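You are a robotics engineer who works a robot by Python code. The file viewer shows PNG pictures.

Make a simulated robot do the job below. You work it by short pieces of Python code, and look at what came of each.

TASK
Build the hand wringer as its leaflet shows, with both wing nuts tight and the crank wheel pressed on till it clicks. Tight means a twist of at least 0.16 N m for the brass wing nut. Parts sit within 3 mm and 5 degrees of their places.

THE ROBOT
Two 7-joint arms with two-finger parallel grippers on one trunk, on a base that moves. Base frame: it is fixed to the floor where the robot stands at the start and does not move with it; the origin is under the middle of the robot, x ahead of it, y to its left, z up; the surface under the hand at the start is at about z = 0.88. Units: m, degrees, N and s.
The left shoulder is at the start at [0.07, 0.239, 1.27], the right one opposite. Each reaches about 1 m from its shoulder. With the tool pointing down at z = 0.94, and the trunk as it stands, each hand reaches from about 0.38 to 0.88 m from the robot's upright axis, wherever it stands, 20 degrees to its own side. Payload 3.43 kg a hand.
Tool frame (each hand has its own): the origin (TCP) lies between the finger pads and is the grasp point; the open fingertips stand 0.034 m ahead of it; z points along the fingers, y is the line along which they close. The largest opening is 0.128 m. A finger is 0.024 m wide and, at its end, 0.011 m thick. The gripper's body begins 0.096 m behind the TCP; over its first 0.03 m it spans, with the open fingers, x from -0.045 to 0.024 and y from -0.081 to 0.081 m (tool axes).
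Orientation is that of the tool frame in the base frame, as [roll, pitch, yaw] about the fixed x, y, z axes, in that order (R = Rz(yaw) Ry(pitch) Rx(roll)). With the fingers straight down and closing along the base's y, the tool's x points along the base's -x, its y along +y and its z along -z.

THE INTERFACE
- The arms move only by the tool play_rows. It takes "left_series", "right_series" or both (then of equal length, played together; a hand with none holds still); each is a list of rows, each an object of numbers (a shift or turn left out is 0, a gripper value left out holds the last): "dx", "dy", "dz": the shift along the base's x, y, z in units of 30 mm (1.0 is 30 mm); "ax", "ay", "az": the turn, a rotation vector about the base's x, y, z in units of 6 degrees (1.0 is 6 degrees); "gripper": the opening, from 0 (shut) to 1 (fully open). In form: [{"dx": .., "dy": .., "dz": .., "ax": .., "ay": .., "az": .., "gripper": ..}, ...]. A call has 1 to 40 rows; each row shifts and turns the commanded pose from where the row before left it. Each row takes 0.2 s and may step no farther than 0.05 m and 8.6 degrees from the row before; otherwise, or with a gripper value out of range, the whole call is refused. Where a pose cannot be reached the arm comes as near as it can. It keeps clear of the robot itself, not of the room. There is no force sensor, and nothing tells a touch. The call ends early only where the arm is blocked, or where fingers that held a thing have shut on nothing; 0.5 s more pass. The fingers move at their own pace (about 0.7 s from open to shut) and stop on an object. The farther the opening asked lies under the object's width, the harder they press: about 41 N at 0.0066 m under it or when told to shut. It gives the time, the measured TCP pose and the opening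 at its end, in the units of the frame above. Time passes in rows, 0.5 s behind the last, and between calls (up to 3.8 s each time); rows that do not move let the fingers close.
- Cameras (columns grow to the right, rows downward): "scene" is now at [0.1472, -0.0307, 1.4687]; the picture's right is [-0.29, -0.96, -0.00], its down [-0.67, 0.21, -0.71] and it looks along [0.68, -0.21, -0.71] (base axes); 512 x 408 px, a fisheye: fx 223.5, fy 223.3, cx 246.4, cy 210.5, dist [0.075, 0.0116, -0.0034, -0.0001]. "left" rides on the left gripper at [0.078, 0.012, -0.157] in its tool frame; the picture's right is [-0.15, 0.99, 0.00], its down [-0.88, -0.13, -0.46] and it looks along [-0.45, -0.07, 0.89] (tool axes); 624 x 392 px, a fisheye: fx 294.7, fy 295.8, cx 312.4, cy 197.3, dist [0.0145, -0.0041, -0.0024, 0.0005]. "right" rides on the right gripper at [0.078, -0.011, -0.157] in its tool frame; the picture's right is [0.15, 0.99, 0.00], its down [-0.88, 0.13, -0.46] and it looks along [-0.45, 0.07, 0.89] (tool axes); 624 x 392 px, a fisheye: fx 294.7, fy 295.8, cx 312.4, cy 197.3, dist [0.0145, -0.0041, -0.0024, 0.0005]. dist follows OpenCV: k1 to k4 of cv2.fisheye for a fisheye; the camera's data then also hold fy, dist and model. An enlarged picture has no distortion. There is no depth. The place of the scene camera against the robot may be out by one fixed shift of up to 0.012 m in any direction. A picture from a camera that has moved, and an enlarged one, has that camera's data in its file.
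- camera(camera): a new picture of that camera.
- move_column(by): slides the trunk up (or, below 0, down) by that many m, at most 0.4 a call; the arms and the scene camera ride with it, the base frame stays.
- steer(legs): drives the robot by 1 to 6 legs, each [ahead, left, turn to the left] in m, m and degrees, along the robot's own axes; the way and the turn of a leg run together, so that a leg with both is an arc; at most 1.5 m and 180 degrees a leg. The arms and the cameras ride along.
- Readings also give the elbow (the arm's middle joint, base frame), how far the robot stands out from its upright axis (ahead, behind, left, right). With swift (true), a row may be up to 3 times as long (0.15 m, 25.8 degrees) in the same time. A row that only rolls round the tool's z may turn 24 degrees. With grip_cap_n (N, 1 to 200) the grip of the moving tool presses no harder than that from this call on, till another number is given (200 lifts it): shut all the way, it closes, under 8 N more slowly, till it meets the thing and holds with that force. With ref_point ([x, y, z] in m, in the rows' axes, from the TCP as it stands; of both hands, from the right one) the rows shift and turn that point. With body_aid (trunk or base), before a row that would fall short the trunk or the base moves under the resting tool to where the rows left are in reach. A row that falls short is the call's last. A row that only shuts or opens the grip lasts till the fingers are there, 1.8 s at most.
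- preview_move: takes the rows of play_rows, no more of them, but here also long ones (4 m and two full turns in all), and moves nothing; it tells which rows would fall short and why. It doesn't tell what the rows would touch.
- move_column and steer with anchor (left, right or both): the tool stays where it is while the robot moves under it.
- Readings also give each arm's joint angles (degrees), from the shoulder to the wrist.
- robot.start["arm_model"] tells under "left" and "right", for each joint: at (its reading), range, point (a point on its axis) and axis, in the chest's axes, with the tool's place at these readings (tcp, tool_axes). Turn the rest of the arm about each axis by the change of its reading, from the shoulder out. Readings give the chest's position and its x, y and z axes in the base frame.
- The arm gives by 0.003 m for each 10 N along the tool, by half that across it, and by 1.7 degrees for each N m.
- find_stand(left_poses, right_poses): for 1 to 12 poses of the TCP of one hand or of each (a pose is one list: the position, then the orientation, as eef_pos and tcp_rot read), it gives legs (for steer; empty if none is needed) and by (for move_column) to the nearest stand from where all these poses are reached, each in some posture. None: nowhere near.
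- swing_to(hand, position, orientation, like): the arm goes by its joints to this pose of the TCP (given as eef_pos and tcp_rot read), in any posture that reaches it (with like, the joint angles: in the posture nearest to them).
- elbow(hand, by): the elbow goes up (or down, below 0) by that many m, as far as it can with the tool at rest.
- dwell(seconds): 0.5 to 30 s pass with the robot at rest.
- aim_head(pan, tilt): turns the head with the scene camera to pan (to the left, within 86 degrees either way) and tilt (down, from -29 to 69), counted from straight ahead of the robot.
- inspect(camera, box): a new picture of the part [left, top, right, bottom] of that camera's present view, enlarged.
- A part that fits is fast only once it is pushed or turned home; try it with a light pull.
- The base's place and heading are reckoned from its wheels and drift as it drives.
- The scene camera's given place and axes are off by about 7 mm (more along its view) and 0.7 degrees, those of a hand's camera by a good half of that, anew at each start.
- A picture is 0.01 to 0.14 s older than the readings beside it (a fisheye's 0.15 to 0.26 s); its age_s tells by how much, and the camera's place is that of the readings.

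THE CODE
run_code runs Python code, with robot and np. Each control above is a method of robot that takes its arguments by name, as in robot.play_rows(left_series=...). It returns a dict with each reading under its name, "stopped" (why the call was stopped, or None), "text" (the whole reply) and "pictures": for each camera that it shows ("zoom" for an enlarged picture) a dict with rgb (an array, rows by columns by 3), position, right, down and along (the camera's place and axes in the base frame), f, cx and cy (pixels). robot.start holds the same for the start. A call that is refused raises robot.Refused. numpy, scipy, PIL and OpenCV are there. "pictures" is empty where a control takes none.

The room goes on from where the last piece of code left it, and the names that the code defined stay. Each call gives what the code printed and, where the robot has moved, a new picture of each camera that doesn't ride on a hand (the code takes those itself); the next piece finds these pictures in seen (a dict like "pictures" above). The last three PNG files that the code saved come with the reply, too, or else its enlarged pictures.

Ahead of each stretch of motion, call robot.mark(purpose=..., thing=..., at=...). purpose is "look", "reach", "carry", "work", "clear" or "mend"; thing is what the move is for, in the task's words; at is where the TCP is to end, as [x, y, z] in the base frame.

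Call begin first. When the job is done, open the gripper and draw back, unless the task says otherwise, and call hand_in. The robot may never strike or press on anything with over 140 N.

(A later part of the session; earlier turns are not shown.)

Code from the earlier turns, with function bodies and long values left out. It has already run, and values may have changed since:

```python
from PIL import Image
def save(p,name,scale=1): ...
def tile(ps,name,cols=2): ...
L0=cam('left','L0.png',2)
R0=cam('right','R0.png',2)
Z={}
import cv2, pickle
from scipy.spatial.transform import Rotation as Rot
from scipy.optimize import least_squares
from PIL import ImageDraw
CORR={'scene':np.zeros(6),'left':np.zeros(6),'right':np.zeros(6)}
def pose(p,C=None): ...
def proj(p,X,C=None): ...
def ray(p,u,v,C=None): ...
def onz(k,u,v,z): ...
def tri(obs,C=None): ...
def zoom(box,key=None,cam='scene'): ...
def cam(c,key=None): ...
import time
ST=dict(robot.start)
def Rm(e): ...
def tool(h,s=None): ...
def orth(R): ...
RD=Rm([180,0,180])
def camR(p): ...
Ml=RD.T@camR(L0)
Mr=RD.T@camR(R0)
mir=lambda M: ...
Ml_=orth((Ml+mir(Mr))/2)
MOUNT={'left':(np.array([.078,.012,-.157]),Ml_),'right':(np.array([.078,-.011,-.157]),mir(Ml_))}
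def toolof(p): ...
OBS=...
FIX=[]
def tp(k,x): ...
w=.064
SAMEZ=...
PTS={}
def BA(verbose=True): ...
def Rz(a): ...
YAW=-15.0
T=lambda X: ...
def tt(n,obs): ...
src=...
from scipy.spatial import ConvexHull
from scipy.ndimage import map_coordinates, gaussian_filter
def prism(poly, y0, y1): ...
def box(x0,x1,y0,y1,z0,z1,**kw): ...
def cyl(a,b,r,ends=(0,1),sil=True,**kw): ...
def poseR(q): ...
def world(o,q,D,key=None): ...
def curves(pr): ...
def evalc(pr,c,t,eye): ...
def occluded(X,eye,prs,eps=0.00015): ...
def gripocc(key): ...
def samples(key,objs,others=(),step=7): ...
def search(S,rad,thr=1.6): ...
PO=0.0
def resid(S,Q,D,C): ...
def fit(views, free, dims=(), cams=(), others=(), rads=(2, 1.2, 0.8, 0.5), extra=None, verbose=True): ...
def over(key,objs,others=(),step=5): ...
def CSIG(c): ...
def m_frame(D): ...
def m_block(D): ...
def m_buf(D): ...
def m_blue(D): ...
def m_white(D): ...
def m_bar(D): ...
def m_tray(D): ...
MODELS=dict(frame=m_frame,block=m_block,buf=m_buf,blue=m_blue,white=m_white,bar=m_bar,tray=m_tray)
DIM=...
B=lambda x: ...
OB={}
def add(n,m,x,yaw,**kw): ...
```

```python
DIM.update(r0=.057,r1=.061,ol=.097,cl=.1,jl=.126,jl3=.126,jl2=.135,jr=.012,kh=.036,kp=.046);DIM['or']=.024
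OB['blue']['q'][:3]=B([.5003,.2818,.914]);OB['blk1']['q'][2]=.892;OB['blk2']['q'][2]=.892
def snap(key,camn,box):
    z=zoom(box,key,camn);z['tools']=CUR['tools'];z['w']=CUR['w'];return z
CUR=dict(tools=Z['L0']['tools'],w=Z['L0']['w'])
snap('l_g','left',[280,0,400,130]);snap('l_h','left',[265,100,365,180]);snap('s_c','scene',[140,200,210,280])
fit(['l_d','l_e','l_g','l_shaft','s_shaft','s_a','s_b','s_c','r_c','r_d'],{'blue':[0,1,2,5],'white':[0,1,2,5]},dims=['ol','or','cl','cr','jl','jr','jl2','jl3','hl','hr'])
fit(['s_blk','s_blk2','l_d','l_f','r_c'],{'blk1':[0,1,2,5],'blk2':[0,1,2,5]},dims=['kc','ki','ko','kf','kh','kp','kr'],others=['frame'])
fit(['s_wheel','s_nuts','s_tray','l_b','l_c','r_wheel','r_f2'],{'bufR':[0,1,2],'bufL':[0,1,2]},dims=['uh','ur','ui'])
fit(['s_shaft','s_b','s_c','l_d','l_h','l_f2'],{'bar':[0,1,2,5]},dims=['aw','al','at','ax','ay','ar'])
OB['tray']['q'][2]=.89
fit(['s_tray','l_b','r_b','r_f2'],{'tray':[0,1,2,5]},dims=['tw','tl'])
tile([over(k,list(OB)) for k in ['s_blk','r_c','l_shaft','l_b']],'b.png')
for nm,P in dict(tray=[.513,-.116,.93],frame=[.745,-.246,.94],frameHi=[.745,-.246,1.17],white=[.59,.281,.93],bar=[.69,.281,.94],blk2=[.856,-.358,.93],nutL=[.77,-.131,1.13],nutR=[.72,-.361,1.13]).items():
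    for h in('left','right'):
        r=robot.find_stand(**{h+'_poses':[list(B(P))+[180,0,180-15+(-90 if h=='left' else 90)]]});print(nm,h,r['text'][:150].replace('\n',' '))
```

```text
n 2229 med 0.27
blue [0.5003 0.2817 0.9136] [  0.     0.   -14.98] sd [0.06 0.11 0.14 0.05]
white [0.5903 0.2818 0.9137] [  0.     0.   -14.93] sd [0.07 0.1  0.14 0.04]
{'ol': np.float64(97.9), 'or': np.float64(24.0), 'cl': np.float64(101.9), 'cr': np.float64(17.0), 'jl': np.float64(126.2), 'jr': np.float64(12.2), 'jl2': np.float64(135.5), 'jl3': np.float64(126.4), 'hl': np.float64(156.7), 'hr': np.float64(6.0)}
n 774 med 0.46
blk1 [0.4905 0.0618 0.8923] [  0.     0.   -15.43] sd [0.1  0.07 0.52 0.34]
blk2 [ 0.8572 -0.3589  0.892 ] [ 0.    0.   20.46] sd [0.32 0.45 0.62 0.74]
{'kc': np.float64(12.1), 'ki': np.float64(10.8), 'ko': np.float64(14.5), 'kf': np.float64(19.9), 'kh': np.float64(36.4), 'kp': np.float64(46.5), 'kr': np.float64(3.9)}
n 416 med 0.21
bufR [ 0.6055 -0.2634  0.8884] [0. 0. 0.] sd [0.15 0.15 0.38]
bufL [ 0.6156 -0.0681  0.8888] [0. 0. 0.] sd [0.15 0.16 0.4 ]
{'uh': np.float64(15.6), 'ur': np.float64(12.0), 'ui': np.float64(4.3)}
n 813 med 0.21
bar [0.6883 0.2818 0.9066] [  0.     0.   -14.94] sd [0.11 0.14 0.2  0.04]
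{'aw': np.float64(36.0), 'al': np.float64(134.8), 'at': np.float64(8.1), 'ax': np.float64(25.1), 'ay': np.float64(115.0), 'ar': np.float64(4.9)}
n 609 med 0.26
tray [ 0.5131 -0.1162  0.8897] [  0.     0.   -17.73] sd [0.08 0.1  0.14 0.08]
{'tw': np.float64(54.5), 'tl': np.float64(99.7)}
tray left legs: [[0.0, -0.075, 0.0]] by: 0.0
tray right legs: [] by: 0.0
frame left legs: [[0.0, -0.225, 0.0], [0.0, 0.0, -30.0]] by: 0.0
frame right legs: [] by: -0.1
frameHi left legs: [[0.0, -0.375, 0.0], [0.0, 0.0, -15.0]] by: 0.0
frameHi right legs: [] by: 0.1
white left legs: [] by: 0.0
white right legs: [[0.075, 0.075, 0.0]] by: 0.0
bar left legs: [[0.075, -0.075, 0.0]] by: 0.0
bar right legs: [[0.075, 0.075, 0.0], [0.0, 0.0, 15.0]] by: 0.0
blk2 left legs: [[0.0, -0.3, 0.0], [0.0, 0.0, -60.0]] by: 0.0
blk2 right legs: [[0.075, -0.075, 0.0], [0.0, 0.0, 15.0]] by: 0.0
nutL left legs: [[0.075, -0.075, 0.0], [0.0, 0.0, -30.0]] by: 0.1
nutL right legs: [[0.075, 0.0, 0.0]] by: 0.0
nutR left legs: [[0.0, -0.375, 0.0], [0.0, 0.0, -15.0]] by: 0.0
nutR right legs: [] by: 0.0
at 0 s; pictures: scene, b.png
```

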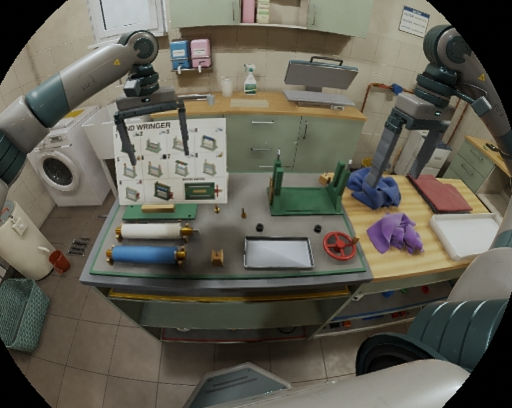

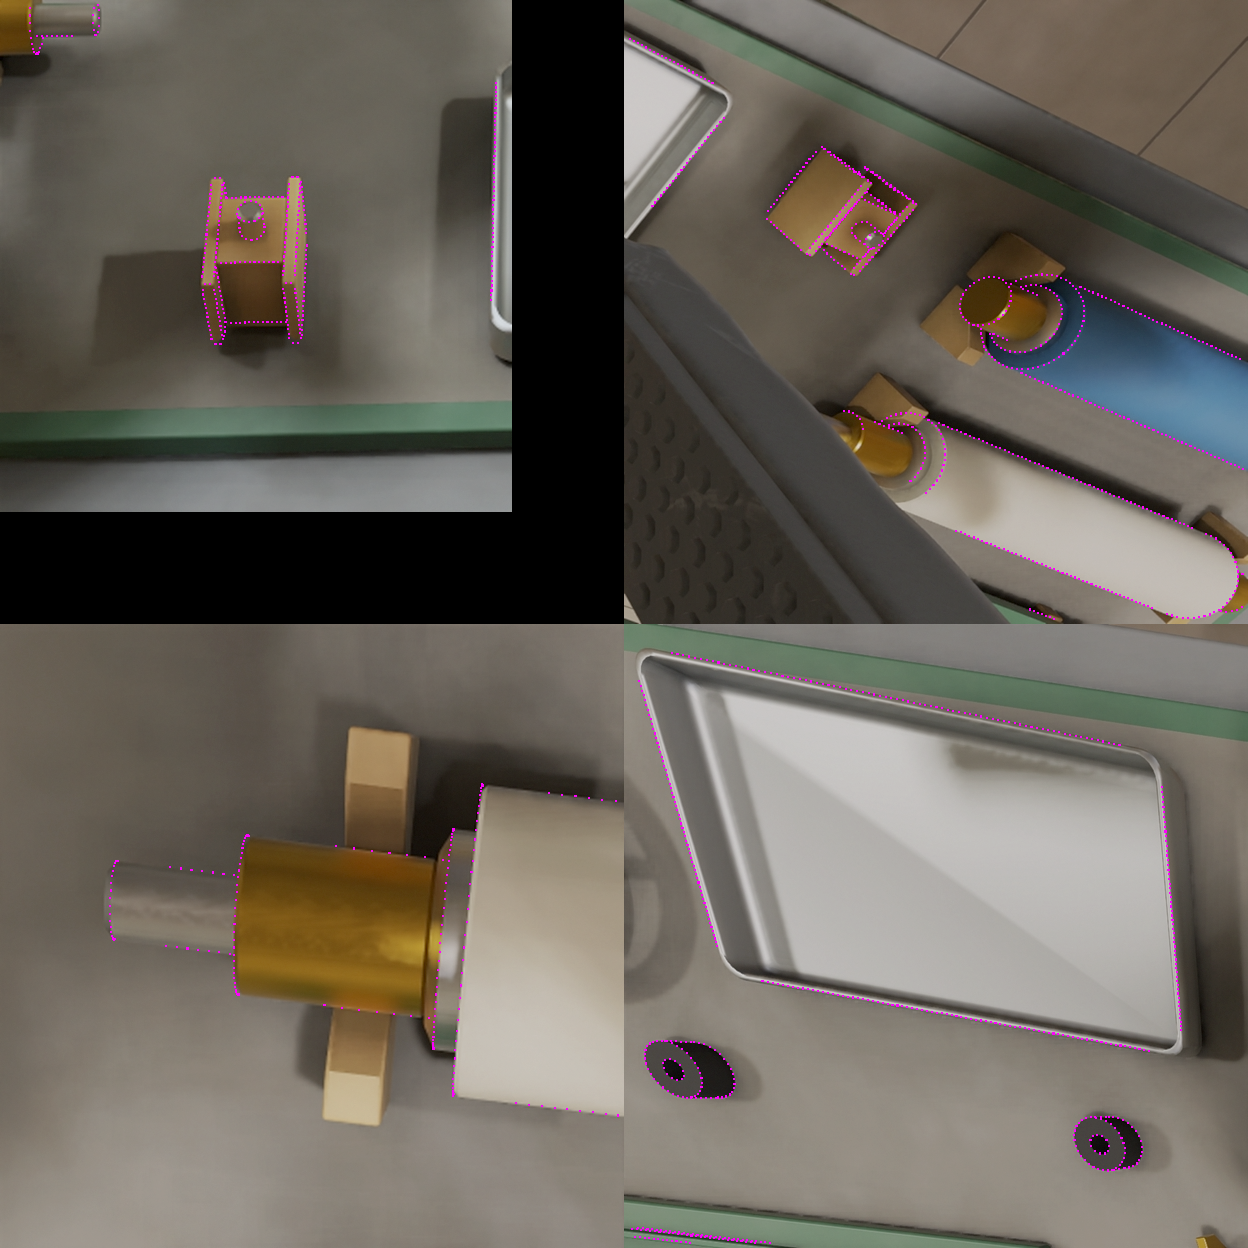

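```python
tile([snap('s_base','scene',[150,270,340,408]),snap('r_base','right',[330,0,520,130]),snap('s_cloth','scene',[335,150,435,260]),snap('r_cloth','right',[80,40,250,260])],'a.png')
```

```text
at 0 s; pictures: a.png
```

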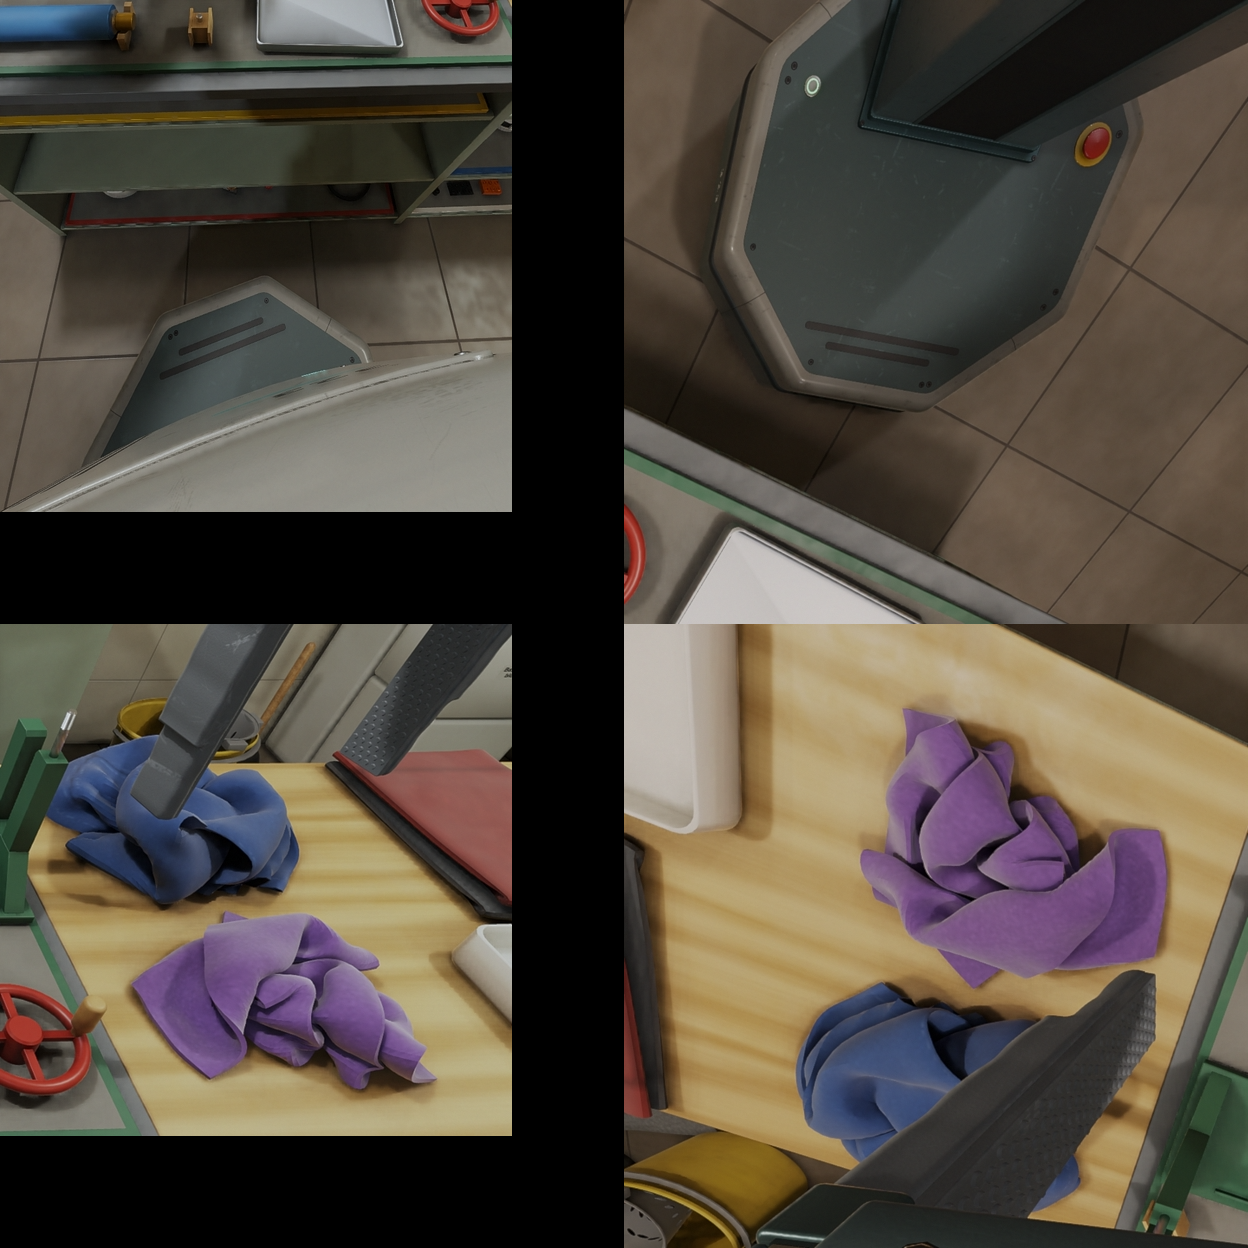

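```python
print('base front screw',tri([('s_base',267,300),('r_base',187,362)]))
print('base corner',tri([('s_base',264,277),('r_base',162,390)]),tri([('s_base',163,314),('r_base',301,411)]))
print('shelf foot',T(onz('s_base',64,237,0)),T(onz('s_base',397,225,0)))
tt('blue cloth L tip',[('s_cloth',66,215),('l_fr',224,322)])
tt('blue cloth fold',[('s_cloth',219,215),('r_cloth',307,405)])
tt('blue cloth R tip',[('s_cloth',283,268),('r_cloth',262,359)])
for k,u,v in [('s_cloth',140,115),('s_cloth',60,165),('s_cloth',175,275),('s_cloth',250,146),('s_cloth',298,225),('l_fr',60,212),('l_fr',10,260),('l_fr',10,400),('l_fr',110,452),('l_fr',275,395)]:
    print(k,u,v,[T(onz(k,u,v,z))[:2] for z in (.88,.92,.96)])
AM=robot.start['arm_model']
def fk(h,j,full=False):
    m=AM[h];R=np.eye(3);t=np.zeros(3);P=[];A=[]
    for i in range(7):
        p=np.array(m['point'][i]);a=np.array(m['axis'][i]);a=a/np.linalg.norm(a)
        P.append(R@p+t);A.append(R@a)
        Ri=cv2.Rodrigues(a*np.radians(j[i]-m['at'][i]))[0];t=t+R@(p-Ri@p);R=R@Ri
    X=R@np.array(m['tcp'])+t;Rt=R@orth(np.array(m['tool_axes']).T)
    return (X,Rt,np.array(P),np.array(A)) if full else (X,Rt)
def ik(h,X,R,j0,n=60):
    rg=np.array(AM[h]['range']);j=np.array(j0,float);mid=rg.mean(1);hw=(rg[:,1]-rg[:,0])/2
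    for it in range(n):
        x,Rt,P,A=fk(h,j,True);e=np.r_[X-x,.3*cv2.Rodrigues(R@Rt.T)[0].ravel()]
        J=np.vstack([np.cross(A,x-P).T,.3*A.T]);Ji=J.T@np.linalg.inv(J@J.T+1e-4*np.eye(6))
        g=-((j-mid)/hw)**5*(.15 if it<n-8 else 0)
        d=Ji@e+(np.eye(7)-Ji@J)@g;d*=min(1,.3/(abs(d).max()+1e-9))
        j=np.clip(j+np.degrees(d),rg[:,0],rg[:,1])
    return j,np.linalg.norm(e),np.min(hw-abs(j-mid))
def down(camdir): return Rz(camdir-180)@RD   # tool down, tool x (camera side) toward table-azimuth camdir
def chk(st,jobs):
    out=[]
    for h,n,P,R in jobs:
        Rc=Rz(st[2]);j,e,mg=ik(h,Rc.T@(np.array(P)-[st[0],st[1],st[3]]),Rc.T@R,AM[h]['at'])
        out.append(f"{h[0]}:{n} e{e*1000:.0f} m{mg:.0f} {j.round(0)}")
    print('\n'.join(out))
jobs=[('left','white',[.59,.28,.93],down(-90)),('left','white+',[.59,.28,.93],down(90)),('left','blue',[.5,.28,.93],down(-90)),('left','fr',[.745,-.246,.97],down(-90)),('left','frHi',[.745,-.246,1.16],down(-90)),
('left','blk1',[.49,.06,.93],down(180)),('left','cheekL',[.77,-.131,1.14],down(180)),
('right','tray',[.513,-.116,.93],down(-90)),('right','tray+',[.513,-.116,.93],down(90)),('right','fr',[.745,-.246,.94],down(-90)),('right','fr+',[.745,-.246,.94],down(90)),('right','blk2',[.857,-.359,.93],down(215)),('right','cheekR',[.72,-.361,1.14],down(180)),('right','cheekL',[.77,-.131,1.14],down(180)),('right','wheel',[.526,-.313,.93],down(90))]
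chk([.11,-.13,0,1.27],jobs)
```

```text
base front screw (array([ 0.2356, -0.101 ,  0.2589]), [1.1, 1.1])
base corner (array([ 0.2796, -0.1101,  0.1953]), [0.6, 0.6]) (array([0.2756, 0.1059, 0.256 ]), [1.1, 1.1])
shelf foot [0.4235 0.4925 0.    ] [ 0.4237 -0.41    0.    ]
blue cloth L tip [ 0.7911 -0.4596  0.8904] [3.8, 3.8]
blue cloth fold [ 0.7262 -0.5882  0.9364] [14.7, 14.7]
blue cloth R tip [ 0.7161 -0.6634  0.8856] [1.2, 1.2]
s_cloth 140 115 [array([ 1.0042, -0.6465]), array([ 0.9446, -0.6013]), array([ 0.8849, -0.5562])]
s_cloth 60 165 [array([ 0.8995, -0.5005]), array([ 0.8471, -0.4655]), array([ 0.7948, -0.4306])]
s_cloth 175 275 [array([ 0.7121, -0.5502]), array([ 0.6728, -0.5118]), array([ 0.6335, -0.4733])]
s_cloth 250 146 [array([ 0.9353, -0.7548]), array([ 0.8805, -0.7021]), array([ 0.8256, -0.6494])]
s_cloth 298 225 [array([ 0.7878, -0.7271]), array([ 0.7432, -0.6764]), array([ 0.6986, -0.6256])]
l_fr 60 212 [array([ 0.7022, -0.5586]), array([ 0.6901, -0.493 ]), array([ 0.678 , -0.4275])]
l_fr 10 260 [array([ 0.7525, -0.6325]), array([ 0.736 , -0.5605]), array([ 0.7195, -0.4884])]
l_fr 10 400 [array([ 0.9103, -0.7376]), array([ 0.88  , -0.6564]), array([ 0.8497, -0.5752])]
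l_fr 110 452 [array([ 0.9685, -0.6742]), array([ 0.9331, -0.5986]), array([ 0.8977, -0.5229])]
l_fr 275 395 [array([ 0.872 , -0.4575]), array([ 0.845 , -0.4008]), array([ 0.818 , -0.3441])]
l:white e0 m27 [  73.   70.  -87.  117. -101.   82.  -42.]
l:white+ e255 m0 [  94.   69. -113.  118.  -98.   73. -172.]
l:blue e0 m12 [  65.   79.  -82.  132. -105.   81.  -37.]
l:fr e0 m20 [ 88.  -3. -99.  67. -88.  82. -20.]
l:frHi e0 m19 [107.  -4. -99.  64. -70.  89. -23.]
l:blk1 e0 m4 [  80.   46. -100.  140. -108.   84.  -84.]
l:cheekL e0 m27 [ 105.   10.  -99.   74.  -74.   88. -117.]
r:tray e0 m14 [  92.   12. -110.  122.  -99.   72. -158.]
r:tray+ e0 m22 [  86.   13. -105.  122. -101.   79.   21.]
r:fr e176 m0 [  89.   26. -104.   90.  -91.   76. -172.]
r:fr+ e0 m36 [ 86.  26. -99.  90. -93.  79. -26.]
r:blk2 e35 m0 [  84.   26.  -97.   62.  -90.   79. -172.]
r:cheekR e0 m25 [ 107.   41. -100.   98.  -77.   90. -124.]
r:cheekL e0 m27 [ 105.   11.  -99.   75.  -74.   88. -117.]
r:wheel e0 m10 [  81.   45. -100.  134. -106.   83.    1.]
at 0 s; pictures: none, as the robot has not moved
```

```python
def Rx(a): return Rot.from_euler('x',a,degrees=True).as_matrix()
def Ry(a): return Rot.from_euler('y',a,degrees=True).as_matrix()
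jobs=[('left','white',[.59,.28,.93],down(-90)),('left','blue',[.5,.28,.93],down(-90)),('left','fr',[.745,-.246,.97],down(-90)),('left','frHi',[.745,-.246,1.16],down(-90)),
('left','blk1',[.49,.06,.93],down(180)),('left','cheekL',[.77,-.131,1.14],down(180)),('left','cheekL0',[.77,-.131,1.14],down(0)),('left','back',[.745,-.09,.97],down(180)),
('right','tray+',[.513,-.136,.93],down(87)),('right','fr+',[.745,-.266,.94],down(90)),('right','blk2',[.857,-.359,.93],down(35)),('right','cheekR',[.72,-.361,1.14],down(0)),('right','cheekL',[.77,-.131,1.14],down(0)),
('right','wheel',[.526,-.30,.93],Rx(-40)@down(90)),('right','press',[.745,-.44,.975],Rx(50)@down(90))]
print((Rx(-40)@down(90))[:,2],(Rx(50)@down(90))[:,2])
chk([.085,-.13,0,1.27],jobs)
tt('leaf',[('z1',484,421),('l_f1',369,87)])
t,d=ray(Z['z1'],474,124);t=T(t);d=T(d);print(t+d*(.042-t[1])/d[1])
```

```text
[ 0.     -0.6428 -0.766 ] [ 0.      0.766  -0.6428]
l:white e0 m31 [  75.   68.  -88.  113. -100.   82.  -44.]
l:blue e0 m16 [  68.   77.  -84.  128. -103.   81.  -38.]
l:fr e0 m18 [ 88.  -5. -98.  60. -88.  82. -25.]
l:frHi e0 m17 [106.  -6. -99.  57. -71.  90. -28.]
l:blk1 e0 m8 [  81.   45. -100.  136. -106.   84.  -88.]
l:cheekL e0 m26 [ 104.    8.  -99.   68.  -74.   89. -122.]
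l:cheekL0 e669 m0 [  95.    8.  -81.   68.  -89.  101. -172.]
l:back e0 m34 [  89.   16.  -99.   80.  -89.   81. -116.]
r:tray+ e0 m23 [  86.   17. -104.  121. -101.   79.   18.]
r:fr+ e0 m36 [ 86.  27. -99.  85. -92.  79. -31.]
r:blk2 e0 m35 [ 84.  22. -96.  53. -90.  80.  -4.]
r:cheekR e0 m26 [ 108.   38. -102.   93.  -76.   89.   52.]
r:cheekL e0 m28 [ 106.    9. -102.   68.  -72.   87.   58.]
r:wheel e0 m19 [  96.   11. -125.  117.  -90.   96.   14.]
r:press e0 m44 [ 71.  53. -81.  71. -48.  71. -86.]
leaf [0.7382 0.0427 0.891 ] [1.5, 1.5]
[0.8239 0.042  1.1807]
at 0 s; pictures: none, as the robot has not moved
```

```python
d=B([.085,-.13,0])-np.array([-.0016,.0037,0]);a=Rz(7.5)@d*1.003
robot.mark(purpose='reach',thing='drip tray',at=[float(v) for v in B([.46,-.566,1.243])])
r=robot.steer(legs=[[float(a[0]),float(a[1]),-15.0]]);print(r['text']);ST.update(r)
def upd(tag=None):
    global CUR
    l=cam('left');r=cam('right');s=robot.camera(camera='scene');ST.update({k:v for k,v in s.items() if k not in('pictures','text')});sp=s['pictures']['scene'];sp['cam']='scene'
    CUR=dict(tools={'left':toolof(l),'right':toolof(r)},w={h:ST[h+'_gripper_width'] for h in('left','right')},left=l,right=r,scene=sp)
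    for p,n in((l,'L'),(r,'R'),(sp,'S')):
        p['tools']=CUR['tools'];p['w']=CUR['w'];Z[n]=p
        if tag: Z[n+tag]=p
    for h in('left','right'):
        p,R=CUR['tools'][h];p2,R2=tool(h)
        print(h,'cam:',T(p),Rot.from_matrix(Rz(-YAW)@R).as_euler('xyz',degrees=True).round(2),'read:',T(p2),Rot.from_matrix(Rz(-YAW)@R2).as_euler('xyz',degrees=True).round(2),'w',CUR['w'][h])
upd('1')
tile([Z['L'],Z['R']],'a.png')
```

```text
time_s: 2.2
left_eef_pos: [0.7004, -0.2899, 1.1894]
left_tcp_rot: [179.9, -0.1, 165.0]
left_gripper_width: 0.1282
left_joint angles: [98.2, 13.7, -78.0, 76.1, -85.5, 105.3, -116.2]
left_elbow: [0.6011, 0.0233, 1.3374]
right_eef_pos: [0.2978, -0.6666, 1.2448]
right_tcp_rot: [180.0, -0.1, 165.0]
right_gripper_width: 0.1278
right_joint angles: [116.7, 79.3, -80.2, 125.7, -63.1, 115.3, -127.0]
right_elbow: [0.0406, -0.8242, 1.3259]
trunk travel left (down, up): [-0.75, 0.19]
robot x, y, heading: [0.0486, -0.153, -15.4]
stands out: [0.718, 0.299, 0.388, 0.731]
chest position: [0.0526, -0.1512, 1.2691]
chest axes: [[0.9659, -0.259, -0.0036], [0.259, 0.9659, 0.0008], [0.0032, -0.0017, 1.0]]
head pan, tilt: [-17.1, 44.6]
left cam: [ 0.753  -0.0992  1.1901] [ 179.91    0.03 -179.86] read: [ 0.7516 -0.0987  1.1894] [179.9  -0.1 180. ] w 0.1282
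right cam: [ 0.4612 -0.567   1.2443] [-179.95   -0.03  179.96] read: [ 0.4602 -0.5668  1.2448] [180.   -0.1 180. ] w 0.1278
at 2 s; pictures: scene, a.png
```

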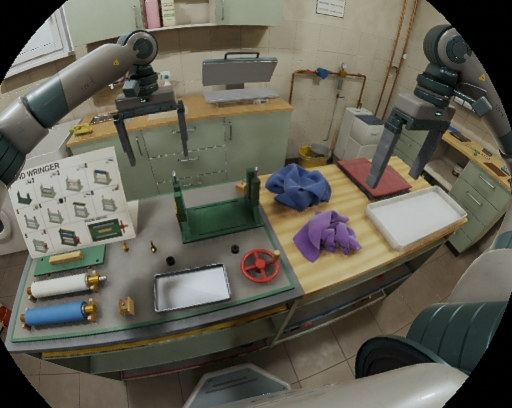

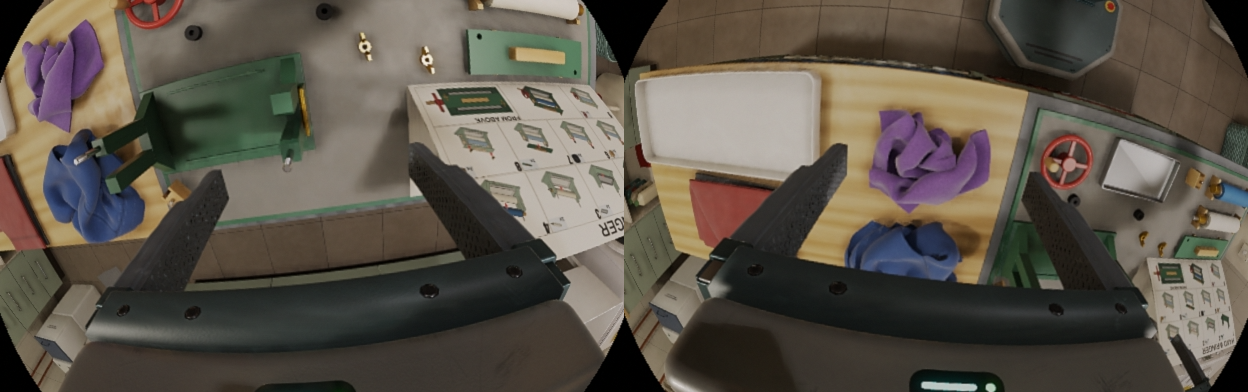

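```python
src2=r'''
rod=lambda v: cv2.Rodrigues(np.array(v,float))[0]
Z6=np.zeros(6)
def _adj(t,R,p,name,C):
    d=C.get(name+'@'+p['stop'],Z6);t=t+d[:3];R=rod(d[3:])@R
    if p['stop']=='0':
        d=C['drift'];Rd=rod(d[3:]);t=Rd@t+d[:3];R=Rd@R
    return t,R
def toolp(p,h,C=None):
    return _adj(*p['tools'][h],p,h,C or CORR)
def pose(p,C=None):
    C=C or CORR;h=p['cam']
    if h=='scene':
        if 'R' not in p: p['R']=camR(p)
        t,R=_adj(np.array(p['position']),p['R'],p,h,C)
    else:
        t,R=toolp(p,h,C);t=t+R@MOUNT[h][0];R=R@MOUNT[h][1]
    c=C[h];return t+R@c[:3],R@rod(c[3:])
def objpose(o,q=None,key='S',C=None):
    q=OB[o]['q'] if q is None else q
    a=np.radians(q[3:6]);R=rod([0,0,a[2]])@rod([a[0],0,0])@rod([0,a[1],0]);t=np.array(q[:3])
    if 'R0' in OB[o]: R=OB[o]['R0']@R
    if OB[o].get('held'):
        p,Rt=toolp(Z[key],OB[o]['held'],C);t=p+Rt@t;R=Rt@R
    return t,R
def world(o,q,D,key=None,C=None):
    t,R=objpose(o,q,key,C);out=[]
    for pr in MODELS[OB[o]['m']](D):
        if pr['k']=='c':
            a=pr['V'][1]-pr['V'][0];a/=np.linalg.norm(a);e=np.eye(3)[np.argmin(abs(a))];e1=np.cross(a,e);e1/=np.linalg.norm(e1)
            pr['e']=(R@e1,R@np.cross(a,e1),R@a)
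        pr['V']=pr['V']@R.T+t;out.append(pr)
    return out
def gripocc(key):
    out=[];p=Z[key]
    for h in p['tools']:
        t,R=toolp(p,h);w=p['w'][h]/2
        bs=[box(-.0125,.0125,s*w,s*(w+.012),-.02,.0345) for s in (1,-1)]+[box(-.013,.013,s*w,s*(w+.018),-.1,.008) for s in (1,-1)]+[box(-.045,.025,-.083,.083,-.14,-.095)]
        for b in bs: b['V']=b['V']@R.T+t;out.append(b)
    return out
def CSIG(c): return [.01]*3+[.012]*3 if c=='scene' else [.004]*3+[.007]*3 if c in('left','right') else [.01,.01,.0003,.0005,.0005,.02] if c=='drift' else [.0007]*3+[.0015]*3
def res1(key,o,ss,Q,D,C):
    p=Z[key];eye=pose(p,C)[0];W=world(o,Q[o],D,key,C)
    X=np.vstack([evalc(W[s['i']],s['c'],s['t'],eye) for s in ss])
    return ((proj(p,X,C)-np.vstack([s['m'] for s in ss]))*np.vstack([s['n'] for s in ss])).sum(1)
TIPS=[]
def tipres(Q,D,C):
    r=[]
    for k,u,v,h,x,s in TIPS:
        t,R=toolp(Z[k],h,C);r.append((proj(Z[k],t+R@np.array(x),C)[0]-[u,v])/s)
    return np.concatenate(r)
def fit(views,free,dims=(),cams=(),others=(),rads=(2,1.2,.8,.5),extra=None,verbose=True,stops=False,objs=None):
    if not isinstance(views,dict): views={k:list(objs or free) for k in views}
    cams=list(cams)
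    if stops: cams+=sorted({Z[k]['cam']+'@'+Z[k]['stop'] for k in views}-set(cams))
    for c in cams: CORR.setdefault(c,np.zeros(6))
    idx=[('q',o,i) for o in free for i in free[o]]+[('d',d,0) for d in dims]+[('c',c,i) for c in cams for i in range(6)]
    get=lambda a: OB[a[1]]['q'][a[2]] if a[0]=='q' else DIM[a[1]] if a[0]=='d' else CORR[a[1]][a[2]]
    x=np.array([get(a) for a in idx],float);x00=x.copy();I=np.eye(len(x))
    sg=np.array([OB[a[1]].get('sg',[.02]*3+[20]*3)[a[2]] if a[0]=='q' else .002 if a[0]=='d' else CSIG(a[1])[a[2]] for a in idx])
    for j,a in enumerate(idx):
        if a[0]=='c': x00[j]=0
    def un(x):
        Q={o:np.array(OB[o]['q'],float) for o in OB};D=dict(DIM);C={c:v.copy() for c,v in CORR.items()}
        for a,v in zip(idx,x):
            if a[0]=='q': Q[a[1]][a[2]]=v
            elif a[0]=='d': D[a[1]]=v
            else: C[a[1]][a[2]]=v
        return Q,D,C
    for rad in rads:
        S=search(sum([samples(k,views[k],[o for o in others if o not in views[k]]) for k in views],[]),rad)
        G={}
        for s in S: G.setdefault((s['key'],s['o']),[]).append(s)
        U=un(x);rs={g:res1(*g,G[g],*U) for g in G};r=np.concatenate(list(rs.values()));J=np.zeros((len(r),len(x)))
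        for j,a in enumerate(idx):
            U=un(x+I[j]*sg[j]*1e-3);n0=0
            for g in G:
                n=len(rs[g]);p=Z[g[0]]
                if a[0]=='d' or (a[0]=='q' and a[1]==g[1]) or (a[0]=='c' and (a[1] in(p['cam'],p['cam']+'@'+p['stop'],str(OB[g[1]].get('held'))+'@'+p['stop']) or (a[1]=='drift' and p['stop']=='0'))):
                    J[n0:n0+n,j]=(res1(*g,G[g],*U)-rs[g])/1e-3
                n0+=n
        if extra:
            ge=lambda x: extra(*un(x))
            re=ge(x);Je=np.stack([(ge(x+I[j]*sg[j]*1e-3)-re)/1e-3 for j in range(len(x))],1)
        sc=np.concatenate([np.full(len(s['t']),max(.7,s['sc']*rad*.3)) for g in G for s in G[g]]);dx=np.zeros(len(x))
        sp=np.concatenate([np.full(len(s['t']),max(3,s['sc']*.8)) for g in G for s in G[g]])
        for it in range(12):
            w=1/(1+((r+J@dx)/(sc*(2 if it<3 else 1)))**2)/sp**2
            A=J.T@(J*w[:,None])+I;b=J.T@(w*r)+(x-x00)/sg
            if extra: A=A+Je.T@Je;b=b+Je.T@re
            dx=-np.linalg.solve(A,b)
        x=x+dx*sg;Q,D,C=un(x)
        for o in free: OB[o]['q']=Q[o]
        DIM.update(D);CORR.update(C)
    r=r+J@dx;sd=np.sqrt(np.diag(np.linalg.inv(A)))*sg
    if verbose:
        print('n',len(r),'med',round(float(np.median(abs(r))),2))
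        for o in free:
            q=OB[o]['q'];print(o,(q[:3] if OB[o].get('held') else T(q[:3])),q[3:].round(2),'sd',np.array([sd[j]*(1000 if a[2]<3 else 1) for j,a in enumerate(idx) if a[:2]==('q',o)]).round(2))
        if dims: print({d:round(float(DIM[d])*1000,1) for d in dims})
        for c in cams: print(c,(CORR[c]*1000).round(1),'sd',np.array([sd[j]*1000 for j,a in enumerate(idx) if a[:2]==('c',c)]).round(1))
def eul(R): return Rot.from_matrix(Rz(-YAW)@R).as_euler('xyz',degrees=True).round(2)
def fuse(a,b): return (a[0]+b[0])/2,orth(a[1]+b[1])
NS=[1]
def upd(tag=None,show=('left','right')):
    global CUR
    if tag is None: NS[0]+=1;tag=str(NS[0])
    l=cam('left');r=cam('right');s=robot.camera(camera='scene');ST.update({k:v for k,v in s.items() if k not in('pictures','text')});sp=s['pictures']['scene'];sp['cam']='scene'
    CUR=dict(tools={'left':fuse(toolof(l),tool('left')),'right':fuse(toolof(r),tool('right'))},w={h:ST[h+'_gripper_width'] for h in('left','right')},left=l,right=r,scene=sp,stop=tag)
    for p,n in((l,'L'),(r,'R'),(sp,'S')):
        p['tools']=CUR['tools'];p['w']=CUR['w'];p['stop']=tag;Z[n]=p;Z[n+tag]=p
    for h in show:
        p,R=toolof(CUR[h]);p2,R2=tool(h)
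        print('stop',tag,h,'cam:',T(p),eul(R),'read:',T(p2),eul(R2),'w',CUR['w'][h],ST[h+'_joint angles'])
def snap(key,camn,box):
    z=zoom(box,key,camn);z['tools']=CUR['tools'];z['w']=CUR['w'];z['stop']=CUR['stop'];return z
def look(key,camn,Xt,size):
    p=CUR[camn];X=B(Xt);u,v=proj(p,X)[0];H,W=p['rgb'].shape[:2]
    h=min(max(size/np.linalg.norm(X-pose(p)[0])*p['f']/2,20),H/2-1)
    u=np.clip(u,h,W-h);v=np.clip(v,h,H-h)
    snap(key,camn,[u-h,v-h,u+h,v+h]);return key
'''
exec(src2)
CORR['drift']=np.zeros(6)
t0={'left':fuse(toolof(L0),tool('left',robot.start)),'right':fuse(toolof(R0),tool('right',robot.start))}
for k in Z:
    if k not in('L','R','S','L1','R1','S1'): Z[k]['stop']='0';Z[k]['tools']=t0
upd('1')
w=.064
for k,u,v,x in [('r_f1',324,147,[.0118,-w,.034]),('r_f1',324,327,[-.0118,-w,.034]),('r_f2',204,155,[.0118,w,.034]),('r_f2',153,311,[-.0118,w,.034]),
  ('l_f1',430,143,[.0118,-w,.034]),('l_f1',481,307,[-.0118,-w,.034]),('l_f2',159,158,[.0118,w,.034]),('l_f2',158,329,[-.0118,w,.034])]: TIPS.append((k,u,v,Z[k]['cam'],x,2))
V1=[look('1la','left',[.745,-.131,.98],.14),look('1lb','left',[.745,-.361,1.0],.2),look('1lc','left',[.65,.25,.91],.25),look('1ld','left',[.67,.01,.9],.17),look('1le','left',[.857,-.359,.91],.1),
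look('1ra','right',[.745,-.25,.95],.3),look('1rb','right',[.55,-.2,.9],.25),look('1rc','right',[.55,.2,.9],.25),
look('1sa','scene',[.745,-.246,1.0],.33),look('1sb','scene',[.58,.28,.9],.3),look('1sc','scene',[.54,-.08,.9],.36)]
fit(V1,{},cams=['drift'],objs=list(OB),rads=(),verbose=False) if 0 else None
tile([over(k,list(OB)) for k in ['1la','1lb','1rb','1sa']],'a.png')
```

```text
stop 1 left cam: [ 0.753  -0.0992  1.1901] [ 179.91    0.03 -179.86] read: [ 0.7516 -0.0987  1.1894] [179.9  -0.1 180. ] w 0.1282 [98.2, 13.7, -78.0, 76.1, -85.5, 105.3, -116.2]
stop 1 right cam: [ 0.4612 -0.567   1.2443] [-179.95   -0.03  179.96] read: [ 0.4602 -0.5668  1.2448] [180.   -0.1 180. ] w 0.1278 [116.7, 79.3, -80.2, 125.7, -63.1, 115.3, -127.0]
at 2 s; pictures: a.png
```

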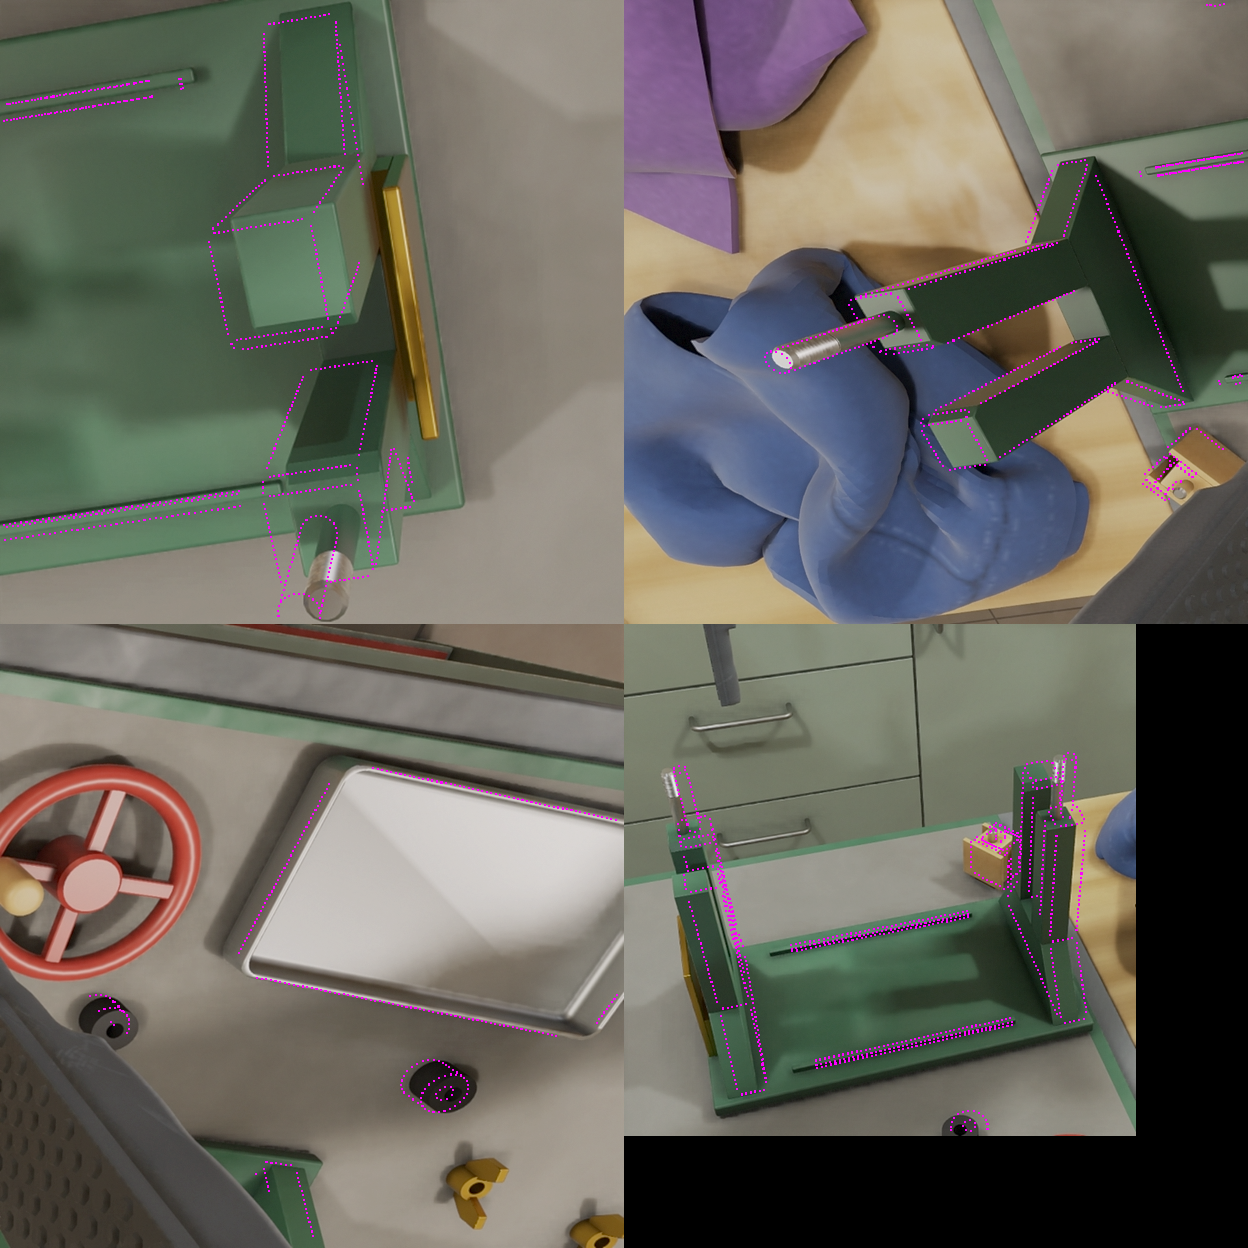

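```python
def opt(o,x,key='S'):
    t,R=objpose(o,key=key);return t+R@np.array(x,float)
cs=[('1la',326,598,opt('frame',[.025,.115,.198])),('1lb',159,360,opt('frame',[-.025,-.115,.198])),('1lb',559,491,PTS['pin2']),('1rb',114,406,PTS['bufR']),('1rb',451,470,PTS['bufL']),('1sa',335,505,PTS['bufR']),('1sa',370,204,PTS['pin2']),('1rb',91,257,PTS['wheel'])]
f=lambda x: np.concatenate([proj(Z[k],rod([0,0,x[2]])@X+[x[0],x[1],0])[0]-[u,v] for k,u,v,X in cs])
s=least_squares(f,[0,0,0],x_scale=.001);print(s.x,s.fun.round(1))
CORR['drift']=np.array([s.x[0],s.x[1],0,0,0,s.x[2]])
for o in OB:
    q=OB[o]['q'];q[:3]=rod([0,0,s.x[2]])@q[:3]+[s.x[0],s.x[1],0];q[5]+=np.degrees(s.x[2])
for n in PTS: PTS[n]=rod([0,0,s.x[2]])@PTS[n]+[s.x[0],s.x[1],0]
V0=['s_frL','s_frR','l_f','l_c','r_fr','r_f1','l_d','l_e','l_g','s_shaft','s_a','s_c','r_c','s_blk','s_blk2','s_nuts','s_tray','l_b','r_wheel','r_f2','l_h','r_b']
DIM.update(r0=.058,r1=.06,rh=.004)
t0=time.time()
fit(V1,{},objs=list(OB),stops=True,rads=(2,1.2,.8))
fit(V0+V1,{o:([0,1,2] if 'buf' in o else [0,1,2,5]) for o in OB},cams=['scene','left','right','drift'],stops=True,rads=(1,.7,.5),extra=tipres,dims=['yi','yo','fw','pw','kz','sw','tz','cx','cz','sx','sy','sz','sr','r0','r1','rh'])
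print(time.time()-t0)
tile([over(k,list(OB)) for k in ['1la','1ld','1rb','1sa']],'a.png')
```

```text
[-0.0021  0.002   0.0049] [-2.7  2.1  7.2 -2.1 -1.9 -0.1  0.7 -2.6  2.9 -2.7  4.6 -0.6 -0.1  3.3 -0.3  0.6]
n 4270 med 0.35
left@1 [ 0.2 -0.4 -1.1  1.1 -0.4  0.6] sd [0.1 0.1 0.1 0.3 0.5 0.2]
right@1 [ 0.2 -0.3  0.  -0.2  0.   2.7] sd [0.5 0.3 0.5 0.6 0.9 0.5]
scene@1 [-0.7 -1.1  0.4 -1.   0.4 -0.5] sd [0.4 0.5 0.4 0.6 0.7 0.5]
n 11528 med 0.29
frame [ 0.744  -0.2406  0.9003] [  0.     0.   -14.73] sd [0.54 0.53 0.62 0.07]
blk1 [0.4877 0.0663 0.8925] [  0.     0.   -14.99] sd [0.7  0.54 0.58 0.28]
blk2 [ 0.8566 -0.3534  0.8918] [ 0.   0.  20.7] sd [0.61 0.65 0.7  0.42]
bufR [ 0.6039 -0.2583  0.8889] [0.   0.   0.28] sd [0.55 0.52 0.63]
bufL [ 0.6134 -0.0631  0.8888] [0.   0.   0.28] sd [0.6  0.53 0.61]
blue [0.4968 0.2864 0.9136] [  0.     0.   -14.77] sd [0.88 0.56 0.61 0.09]
white [0.5868 0.2869 0.9135] [  0.     0.   -14.75] sd [0.87 0.57 0.63 0.09]
bar [0.6854 0.2875 0.9058] [  0.     0.   -14.66] sd [0.85 0.61 0.66 0.1 ]
tray [ 0.5112 -0.1115  0.89  ] [  0.     0.   -17.55] sd [0.58 0.52 0.56 0.1 ]
{'yi': 105.3, 'yo': 125.0, 'fw': 69.9, 'pw': 35.8, 'kz': 49.7, 'sw': 13.0, 'tz': 153.0, 'cx': 2.8, 'cz': 5.0, 'sx': 25.1, 'sy': 115.2, 'sz': 197.5, 'sr': 3.8, 'r0': 57.0, 'r1': 60.1, 'rh': 4.2}
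scene [  8.9  10.1   9.8 -12.4  10.3 -14.3] sd [0.9 0.9 0.7 1.5 1.5 1.4]
left [-2.2  0.5  8.9 -0.2 -1.  -1.6] sd [0.3 0.3 0.4 1.2 1.2 1.2]
right [-1.7 -1.3  3.  -6.9 -0.7 -4.5] sd [0.3 0.3 0.4 1.5 1.3 1.2]
drift [-1.5  3.1  0.1 -0.2 -0.2  4.2] sd [0.9 1.  0.3 0.5 0.4 1.1]
left@0 [-0.2  0.1  0.3 -1.2  0.2  1. ] sd [0.6 0.5 0.5 1.1 1.2 1.1]
left@1 [ 0.2  0.2 -0.4  1.2 -0.4 -0.9] sd [0.5 0.5 0.5 1.1 1.1 1.1]
right@0 [ 0.4 -0.7  0.2 -0.  -0.9 -1.2] sd [0.6 0.5 0.5 1.1 1.2 1.1]
right@1 [-0.2  0.5  0.1  0.5  0.5  0.4] sd [0.6 0.5 0.5 1.1 1.2 1.1]
scene@0 [-0.2  0.6  0.1 -0.   0.1 -0. ] sd [0.6 0.6 0.6 1.1 1.2 1.2]
scene@1 [-0.  -0.7 -0.1 -0.2  0.2  0.1] sd [0.6 0.6 0.6 1.1 1.2 1.2]
13.795715093612671
at 2 s; pictures: a.png
```

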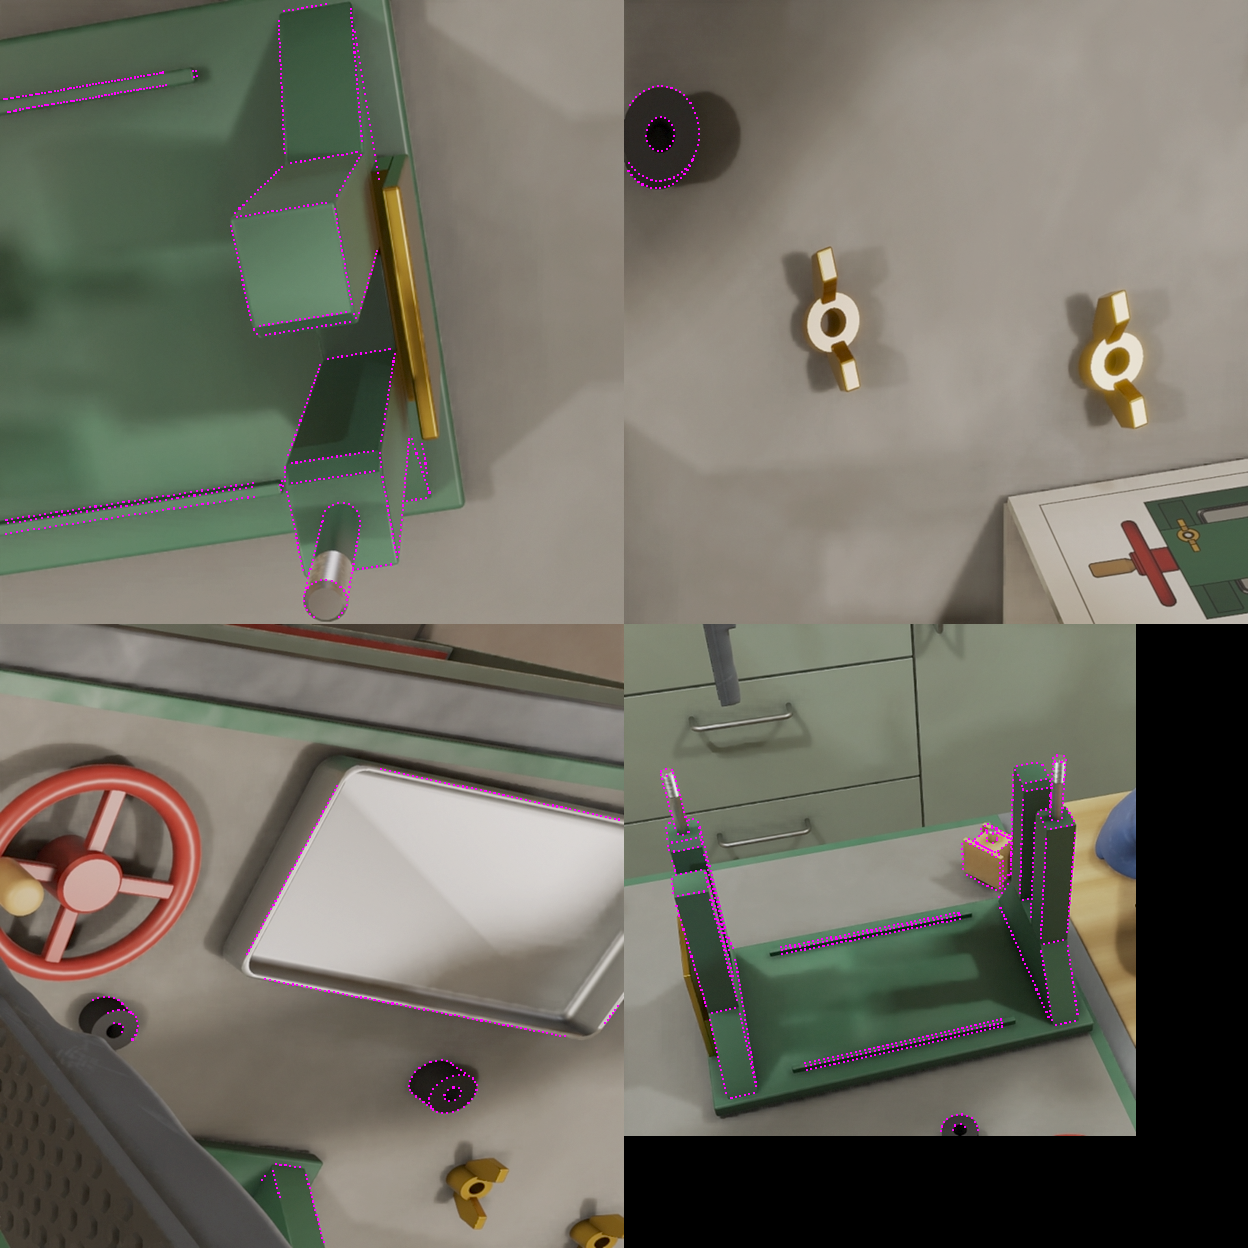

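```python
YAW=-14.73
src3=r'''
from scipy.spatial.transform import Slerp
def now(h):
    t,R=toolp(Z['S'],h);return T(t),Rz(-YAW)@R
def tq(o):
    t,R=objpose(o);return T(t),Rz(-YAW)@R
GR={'left':1.0,'right':1.0}
def path(start,wps,g0=None,v=.04,w=8.0,acc=.4,blend=.05,n=None,vend=None):
    # wps: list of (pos, R or None, opening m or None), table axes; gives dense samples
    P=[np.array(start[0],float)];Rs=[start[1]];G=[g0]
    for q in wps:
        P.append(np.array(q[0],float));Rs.append(q[1] if len(q)>1 else None);G.append(q[2]/.128 if len(q)>2 and q[2] is not None else None)
    L=np.array([max(np.linalg.norm(P[i+1]-P[i]),1e-4) for i in range(len(P)-1)]);U=np.r_[0,np.cumsum(L)]
    if Rs[-1] is None: Rs[-1]=[r for r in Rs if r is not None][-1]
    if G[-1] is None: G[-1]=[r for r in G if r is not None][-1]
    u=np.linspace(0,U[-1],1500);X=np.stack([np.interp(u,U,[p[k] for p in P]) for k in range(3)],1)
    for i in range(1,len(P)-1):
        b=min(blend,L[i-1]*.5,L[i]*.5);m=abs(u-U[i])<b;s=((u[m]-U[i]+b)/(2*b))[:,None]
        X[m]=(1-s)**2*(P[i]+(P[i-1]-P[i])/L[i-1]*b)+2*s*(1-s)*P[i]+s**2*(P[i]+(P[i+1]-P[i])/L[i]*b)
    ki=[i for i in range(len(P)) if Rs[i] is not None];RR=Slerp(U[ki],Rot.from_matrix([Rs[i] for i in ki]))(u)
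    gi=[i for i in range(len(P)) if G[i] is not None];GG=np.interp(u,U[gi],[G[i] for i in gi])
    ds=np.linalg.norm(np.diff(X,axis=0),axis=1);vv=np.full(len(ds),v)
    if vend: vv=np.minimum(v,vend+(U[-1]-u[1:])*.25)
    c=np.maximum(ds/vv,np.degrees((RR[1:]*RR[:-1].inv()).magnitude())/w)+1e-9;S=np.r_[0,np.cumsum(c)];sm=(S[1:]+S[:-1])/2
    tm=np.r_[0,np.cumsum(c/np.minimum(1,np.sqrt(2*acc*np.minimum(sm,S[-1]-sm))))]
    N=max(int(np.ceil(tm[-1])),n or 1);ii=np.searchsorted(tm,np.linspace(0,tm[-1],N+1)).clip(0,len(u)-1);ii[-1]=len(u)-1
    rows=[]
    for a,b in zip(ii[:-1],ii[1:]):
        d=B(X[b]-X[a])/.03;r=B((RR[int(b)]*RR[int(a)].inv()).as_rotvec(degrees=True))/6
        rows.append(dict(dx=float(d[0]),dy=float(d[1]),dz=float(d[2]),ax=float(r[0]),ay=float(r[1]),az=float(r[2]),gripper=float(np.clip(GG[b],0,1))))
    return rows
def mk(h,wps,start=None,g0=None,**kw): return path(start or now(h),wps,GR[h] if g0 is None else g0/.128,**kw)
def grip(w): return [dict(gripper=float(w/.128))]
def pack(left,right):
    n=max(len(left or []),len(right or []));a={}
    if left: a['left_series']=left+[dict(dx=0.)]*(n-len(left))
    if right: a['right_series']=right+[dict(dx=0.)]*(n-len(right))
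    return a
def prev(left=None,right=None):
    print(len(left or []),len(right or []),robot.preview_move(**pack(left,right))['text'][:600])
def play(left=None,right=None,look=True,**kw):
    r=robot.play_rows(**pack(left,right),**kw)
    for h,s in(('left',left),('right',right)):
        for q in s or []:
            if 'gripper' in q: GR[h]=q['gripper']
    print('t',r['time_s'],'stopped:',r['stopped'],'chest',r['chest position'])
    if r['stopped']: print(r['text'])
    ST.update({k:v for k,v in r.items() if k not in('pictures',)})
    if look: upd(show=[h for h,s in(('left',left),('right',right)) if s])
    return r
def mark(p,thing,x): robot.mark(purpose=p,thing=thing,at=[round(float(v),4) for v in B(x)])
def yawof(R): return np.degrees(np.arctan2(R[1,0],R[0,0]))
up=lambda z: np.array([0,0,z])
'''
exec(src3)
for o in OB: print(o,tq(o)[0],round(yawof(tq(o)[1]),2))
t,R=tq('tray');gT=t+R@[0,-.02,0];gT[2]=.888+.007+.034;RT=down(90+yawof(R))
t,R=tq('white');gW=t+up(.018);RW=down(-90+yawof(R))
rr=mk('right',[(gT+[0,-.03,.15],RT),(gT+up(.05),RT)])
lr=mk('left',[([.63,.03,1.19],),(gW+up(.16),RW,.08),(gW+up(.07),RW)])
prev(lr,rr)
```

```text
frame [ 0.7429 -0.2441  0.9003] -0.0
blk1 [0.488  0.064  0.8925] -0.26
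blk2 [ 0.855  -0.3574  0.8918] 35.43
bufR [ 0.6027 -0.2611  0.8889] 15.01
bufL [ 0.6131 -0.066   0.8888] 15.01
blue [0.4981 0.284  0.9136] -0.04
white [0.5881 0.2841 0.9135] -0.02
bar [0.6867 0.2843 0.9058] 0.07
tray [ 0.5107 -0.1139  0.89  ] -2.82
16 17 every row is in reach
at 2 s; pictures: scene
```

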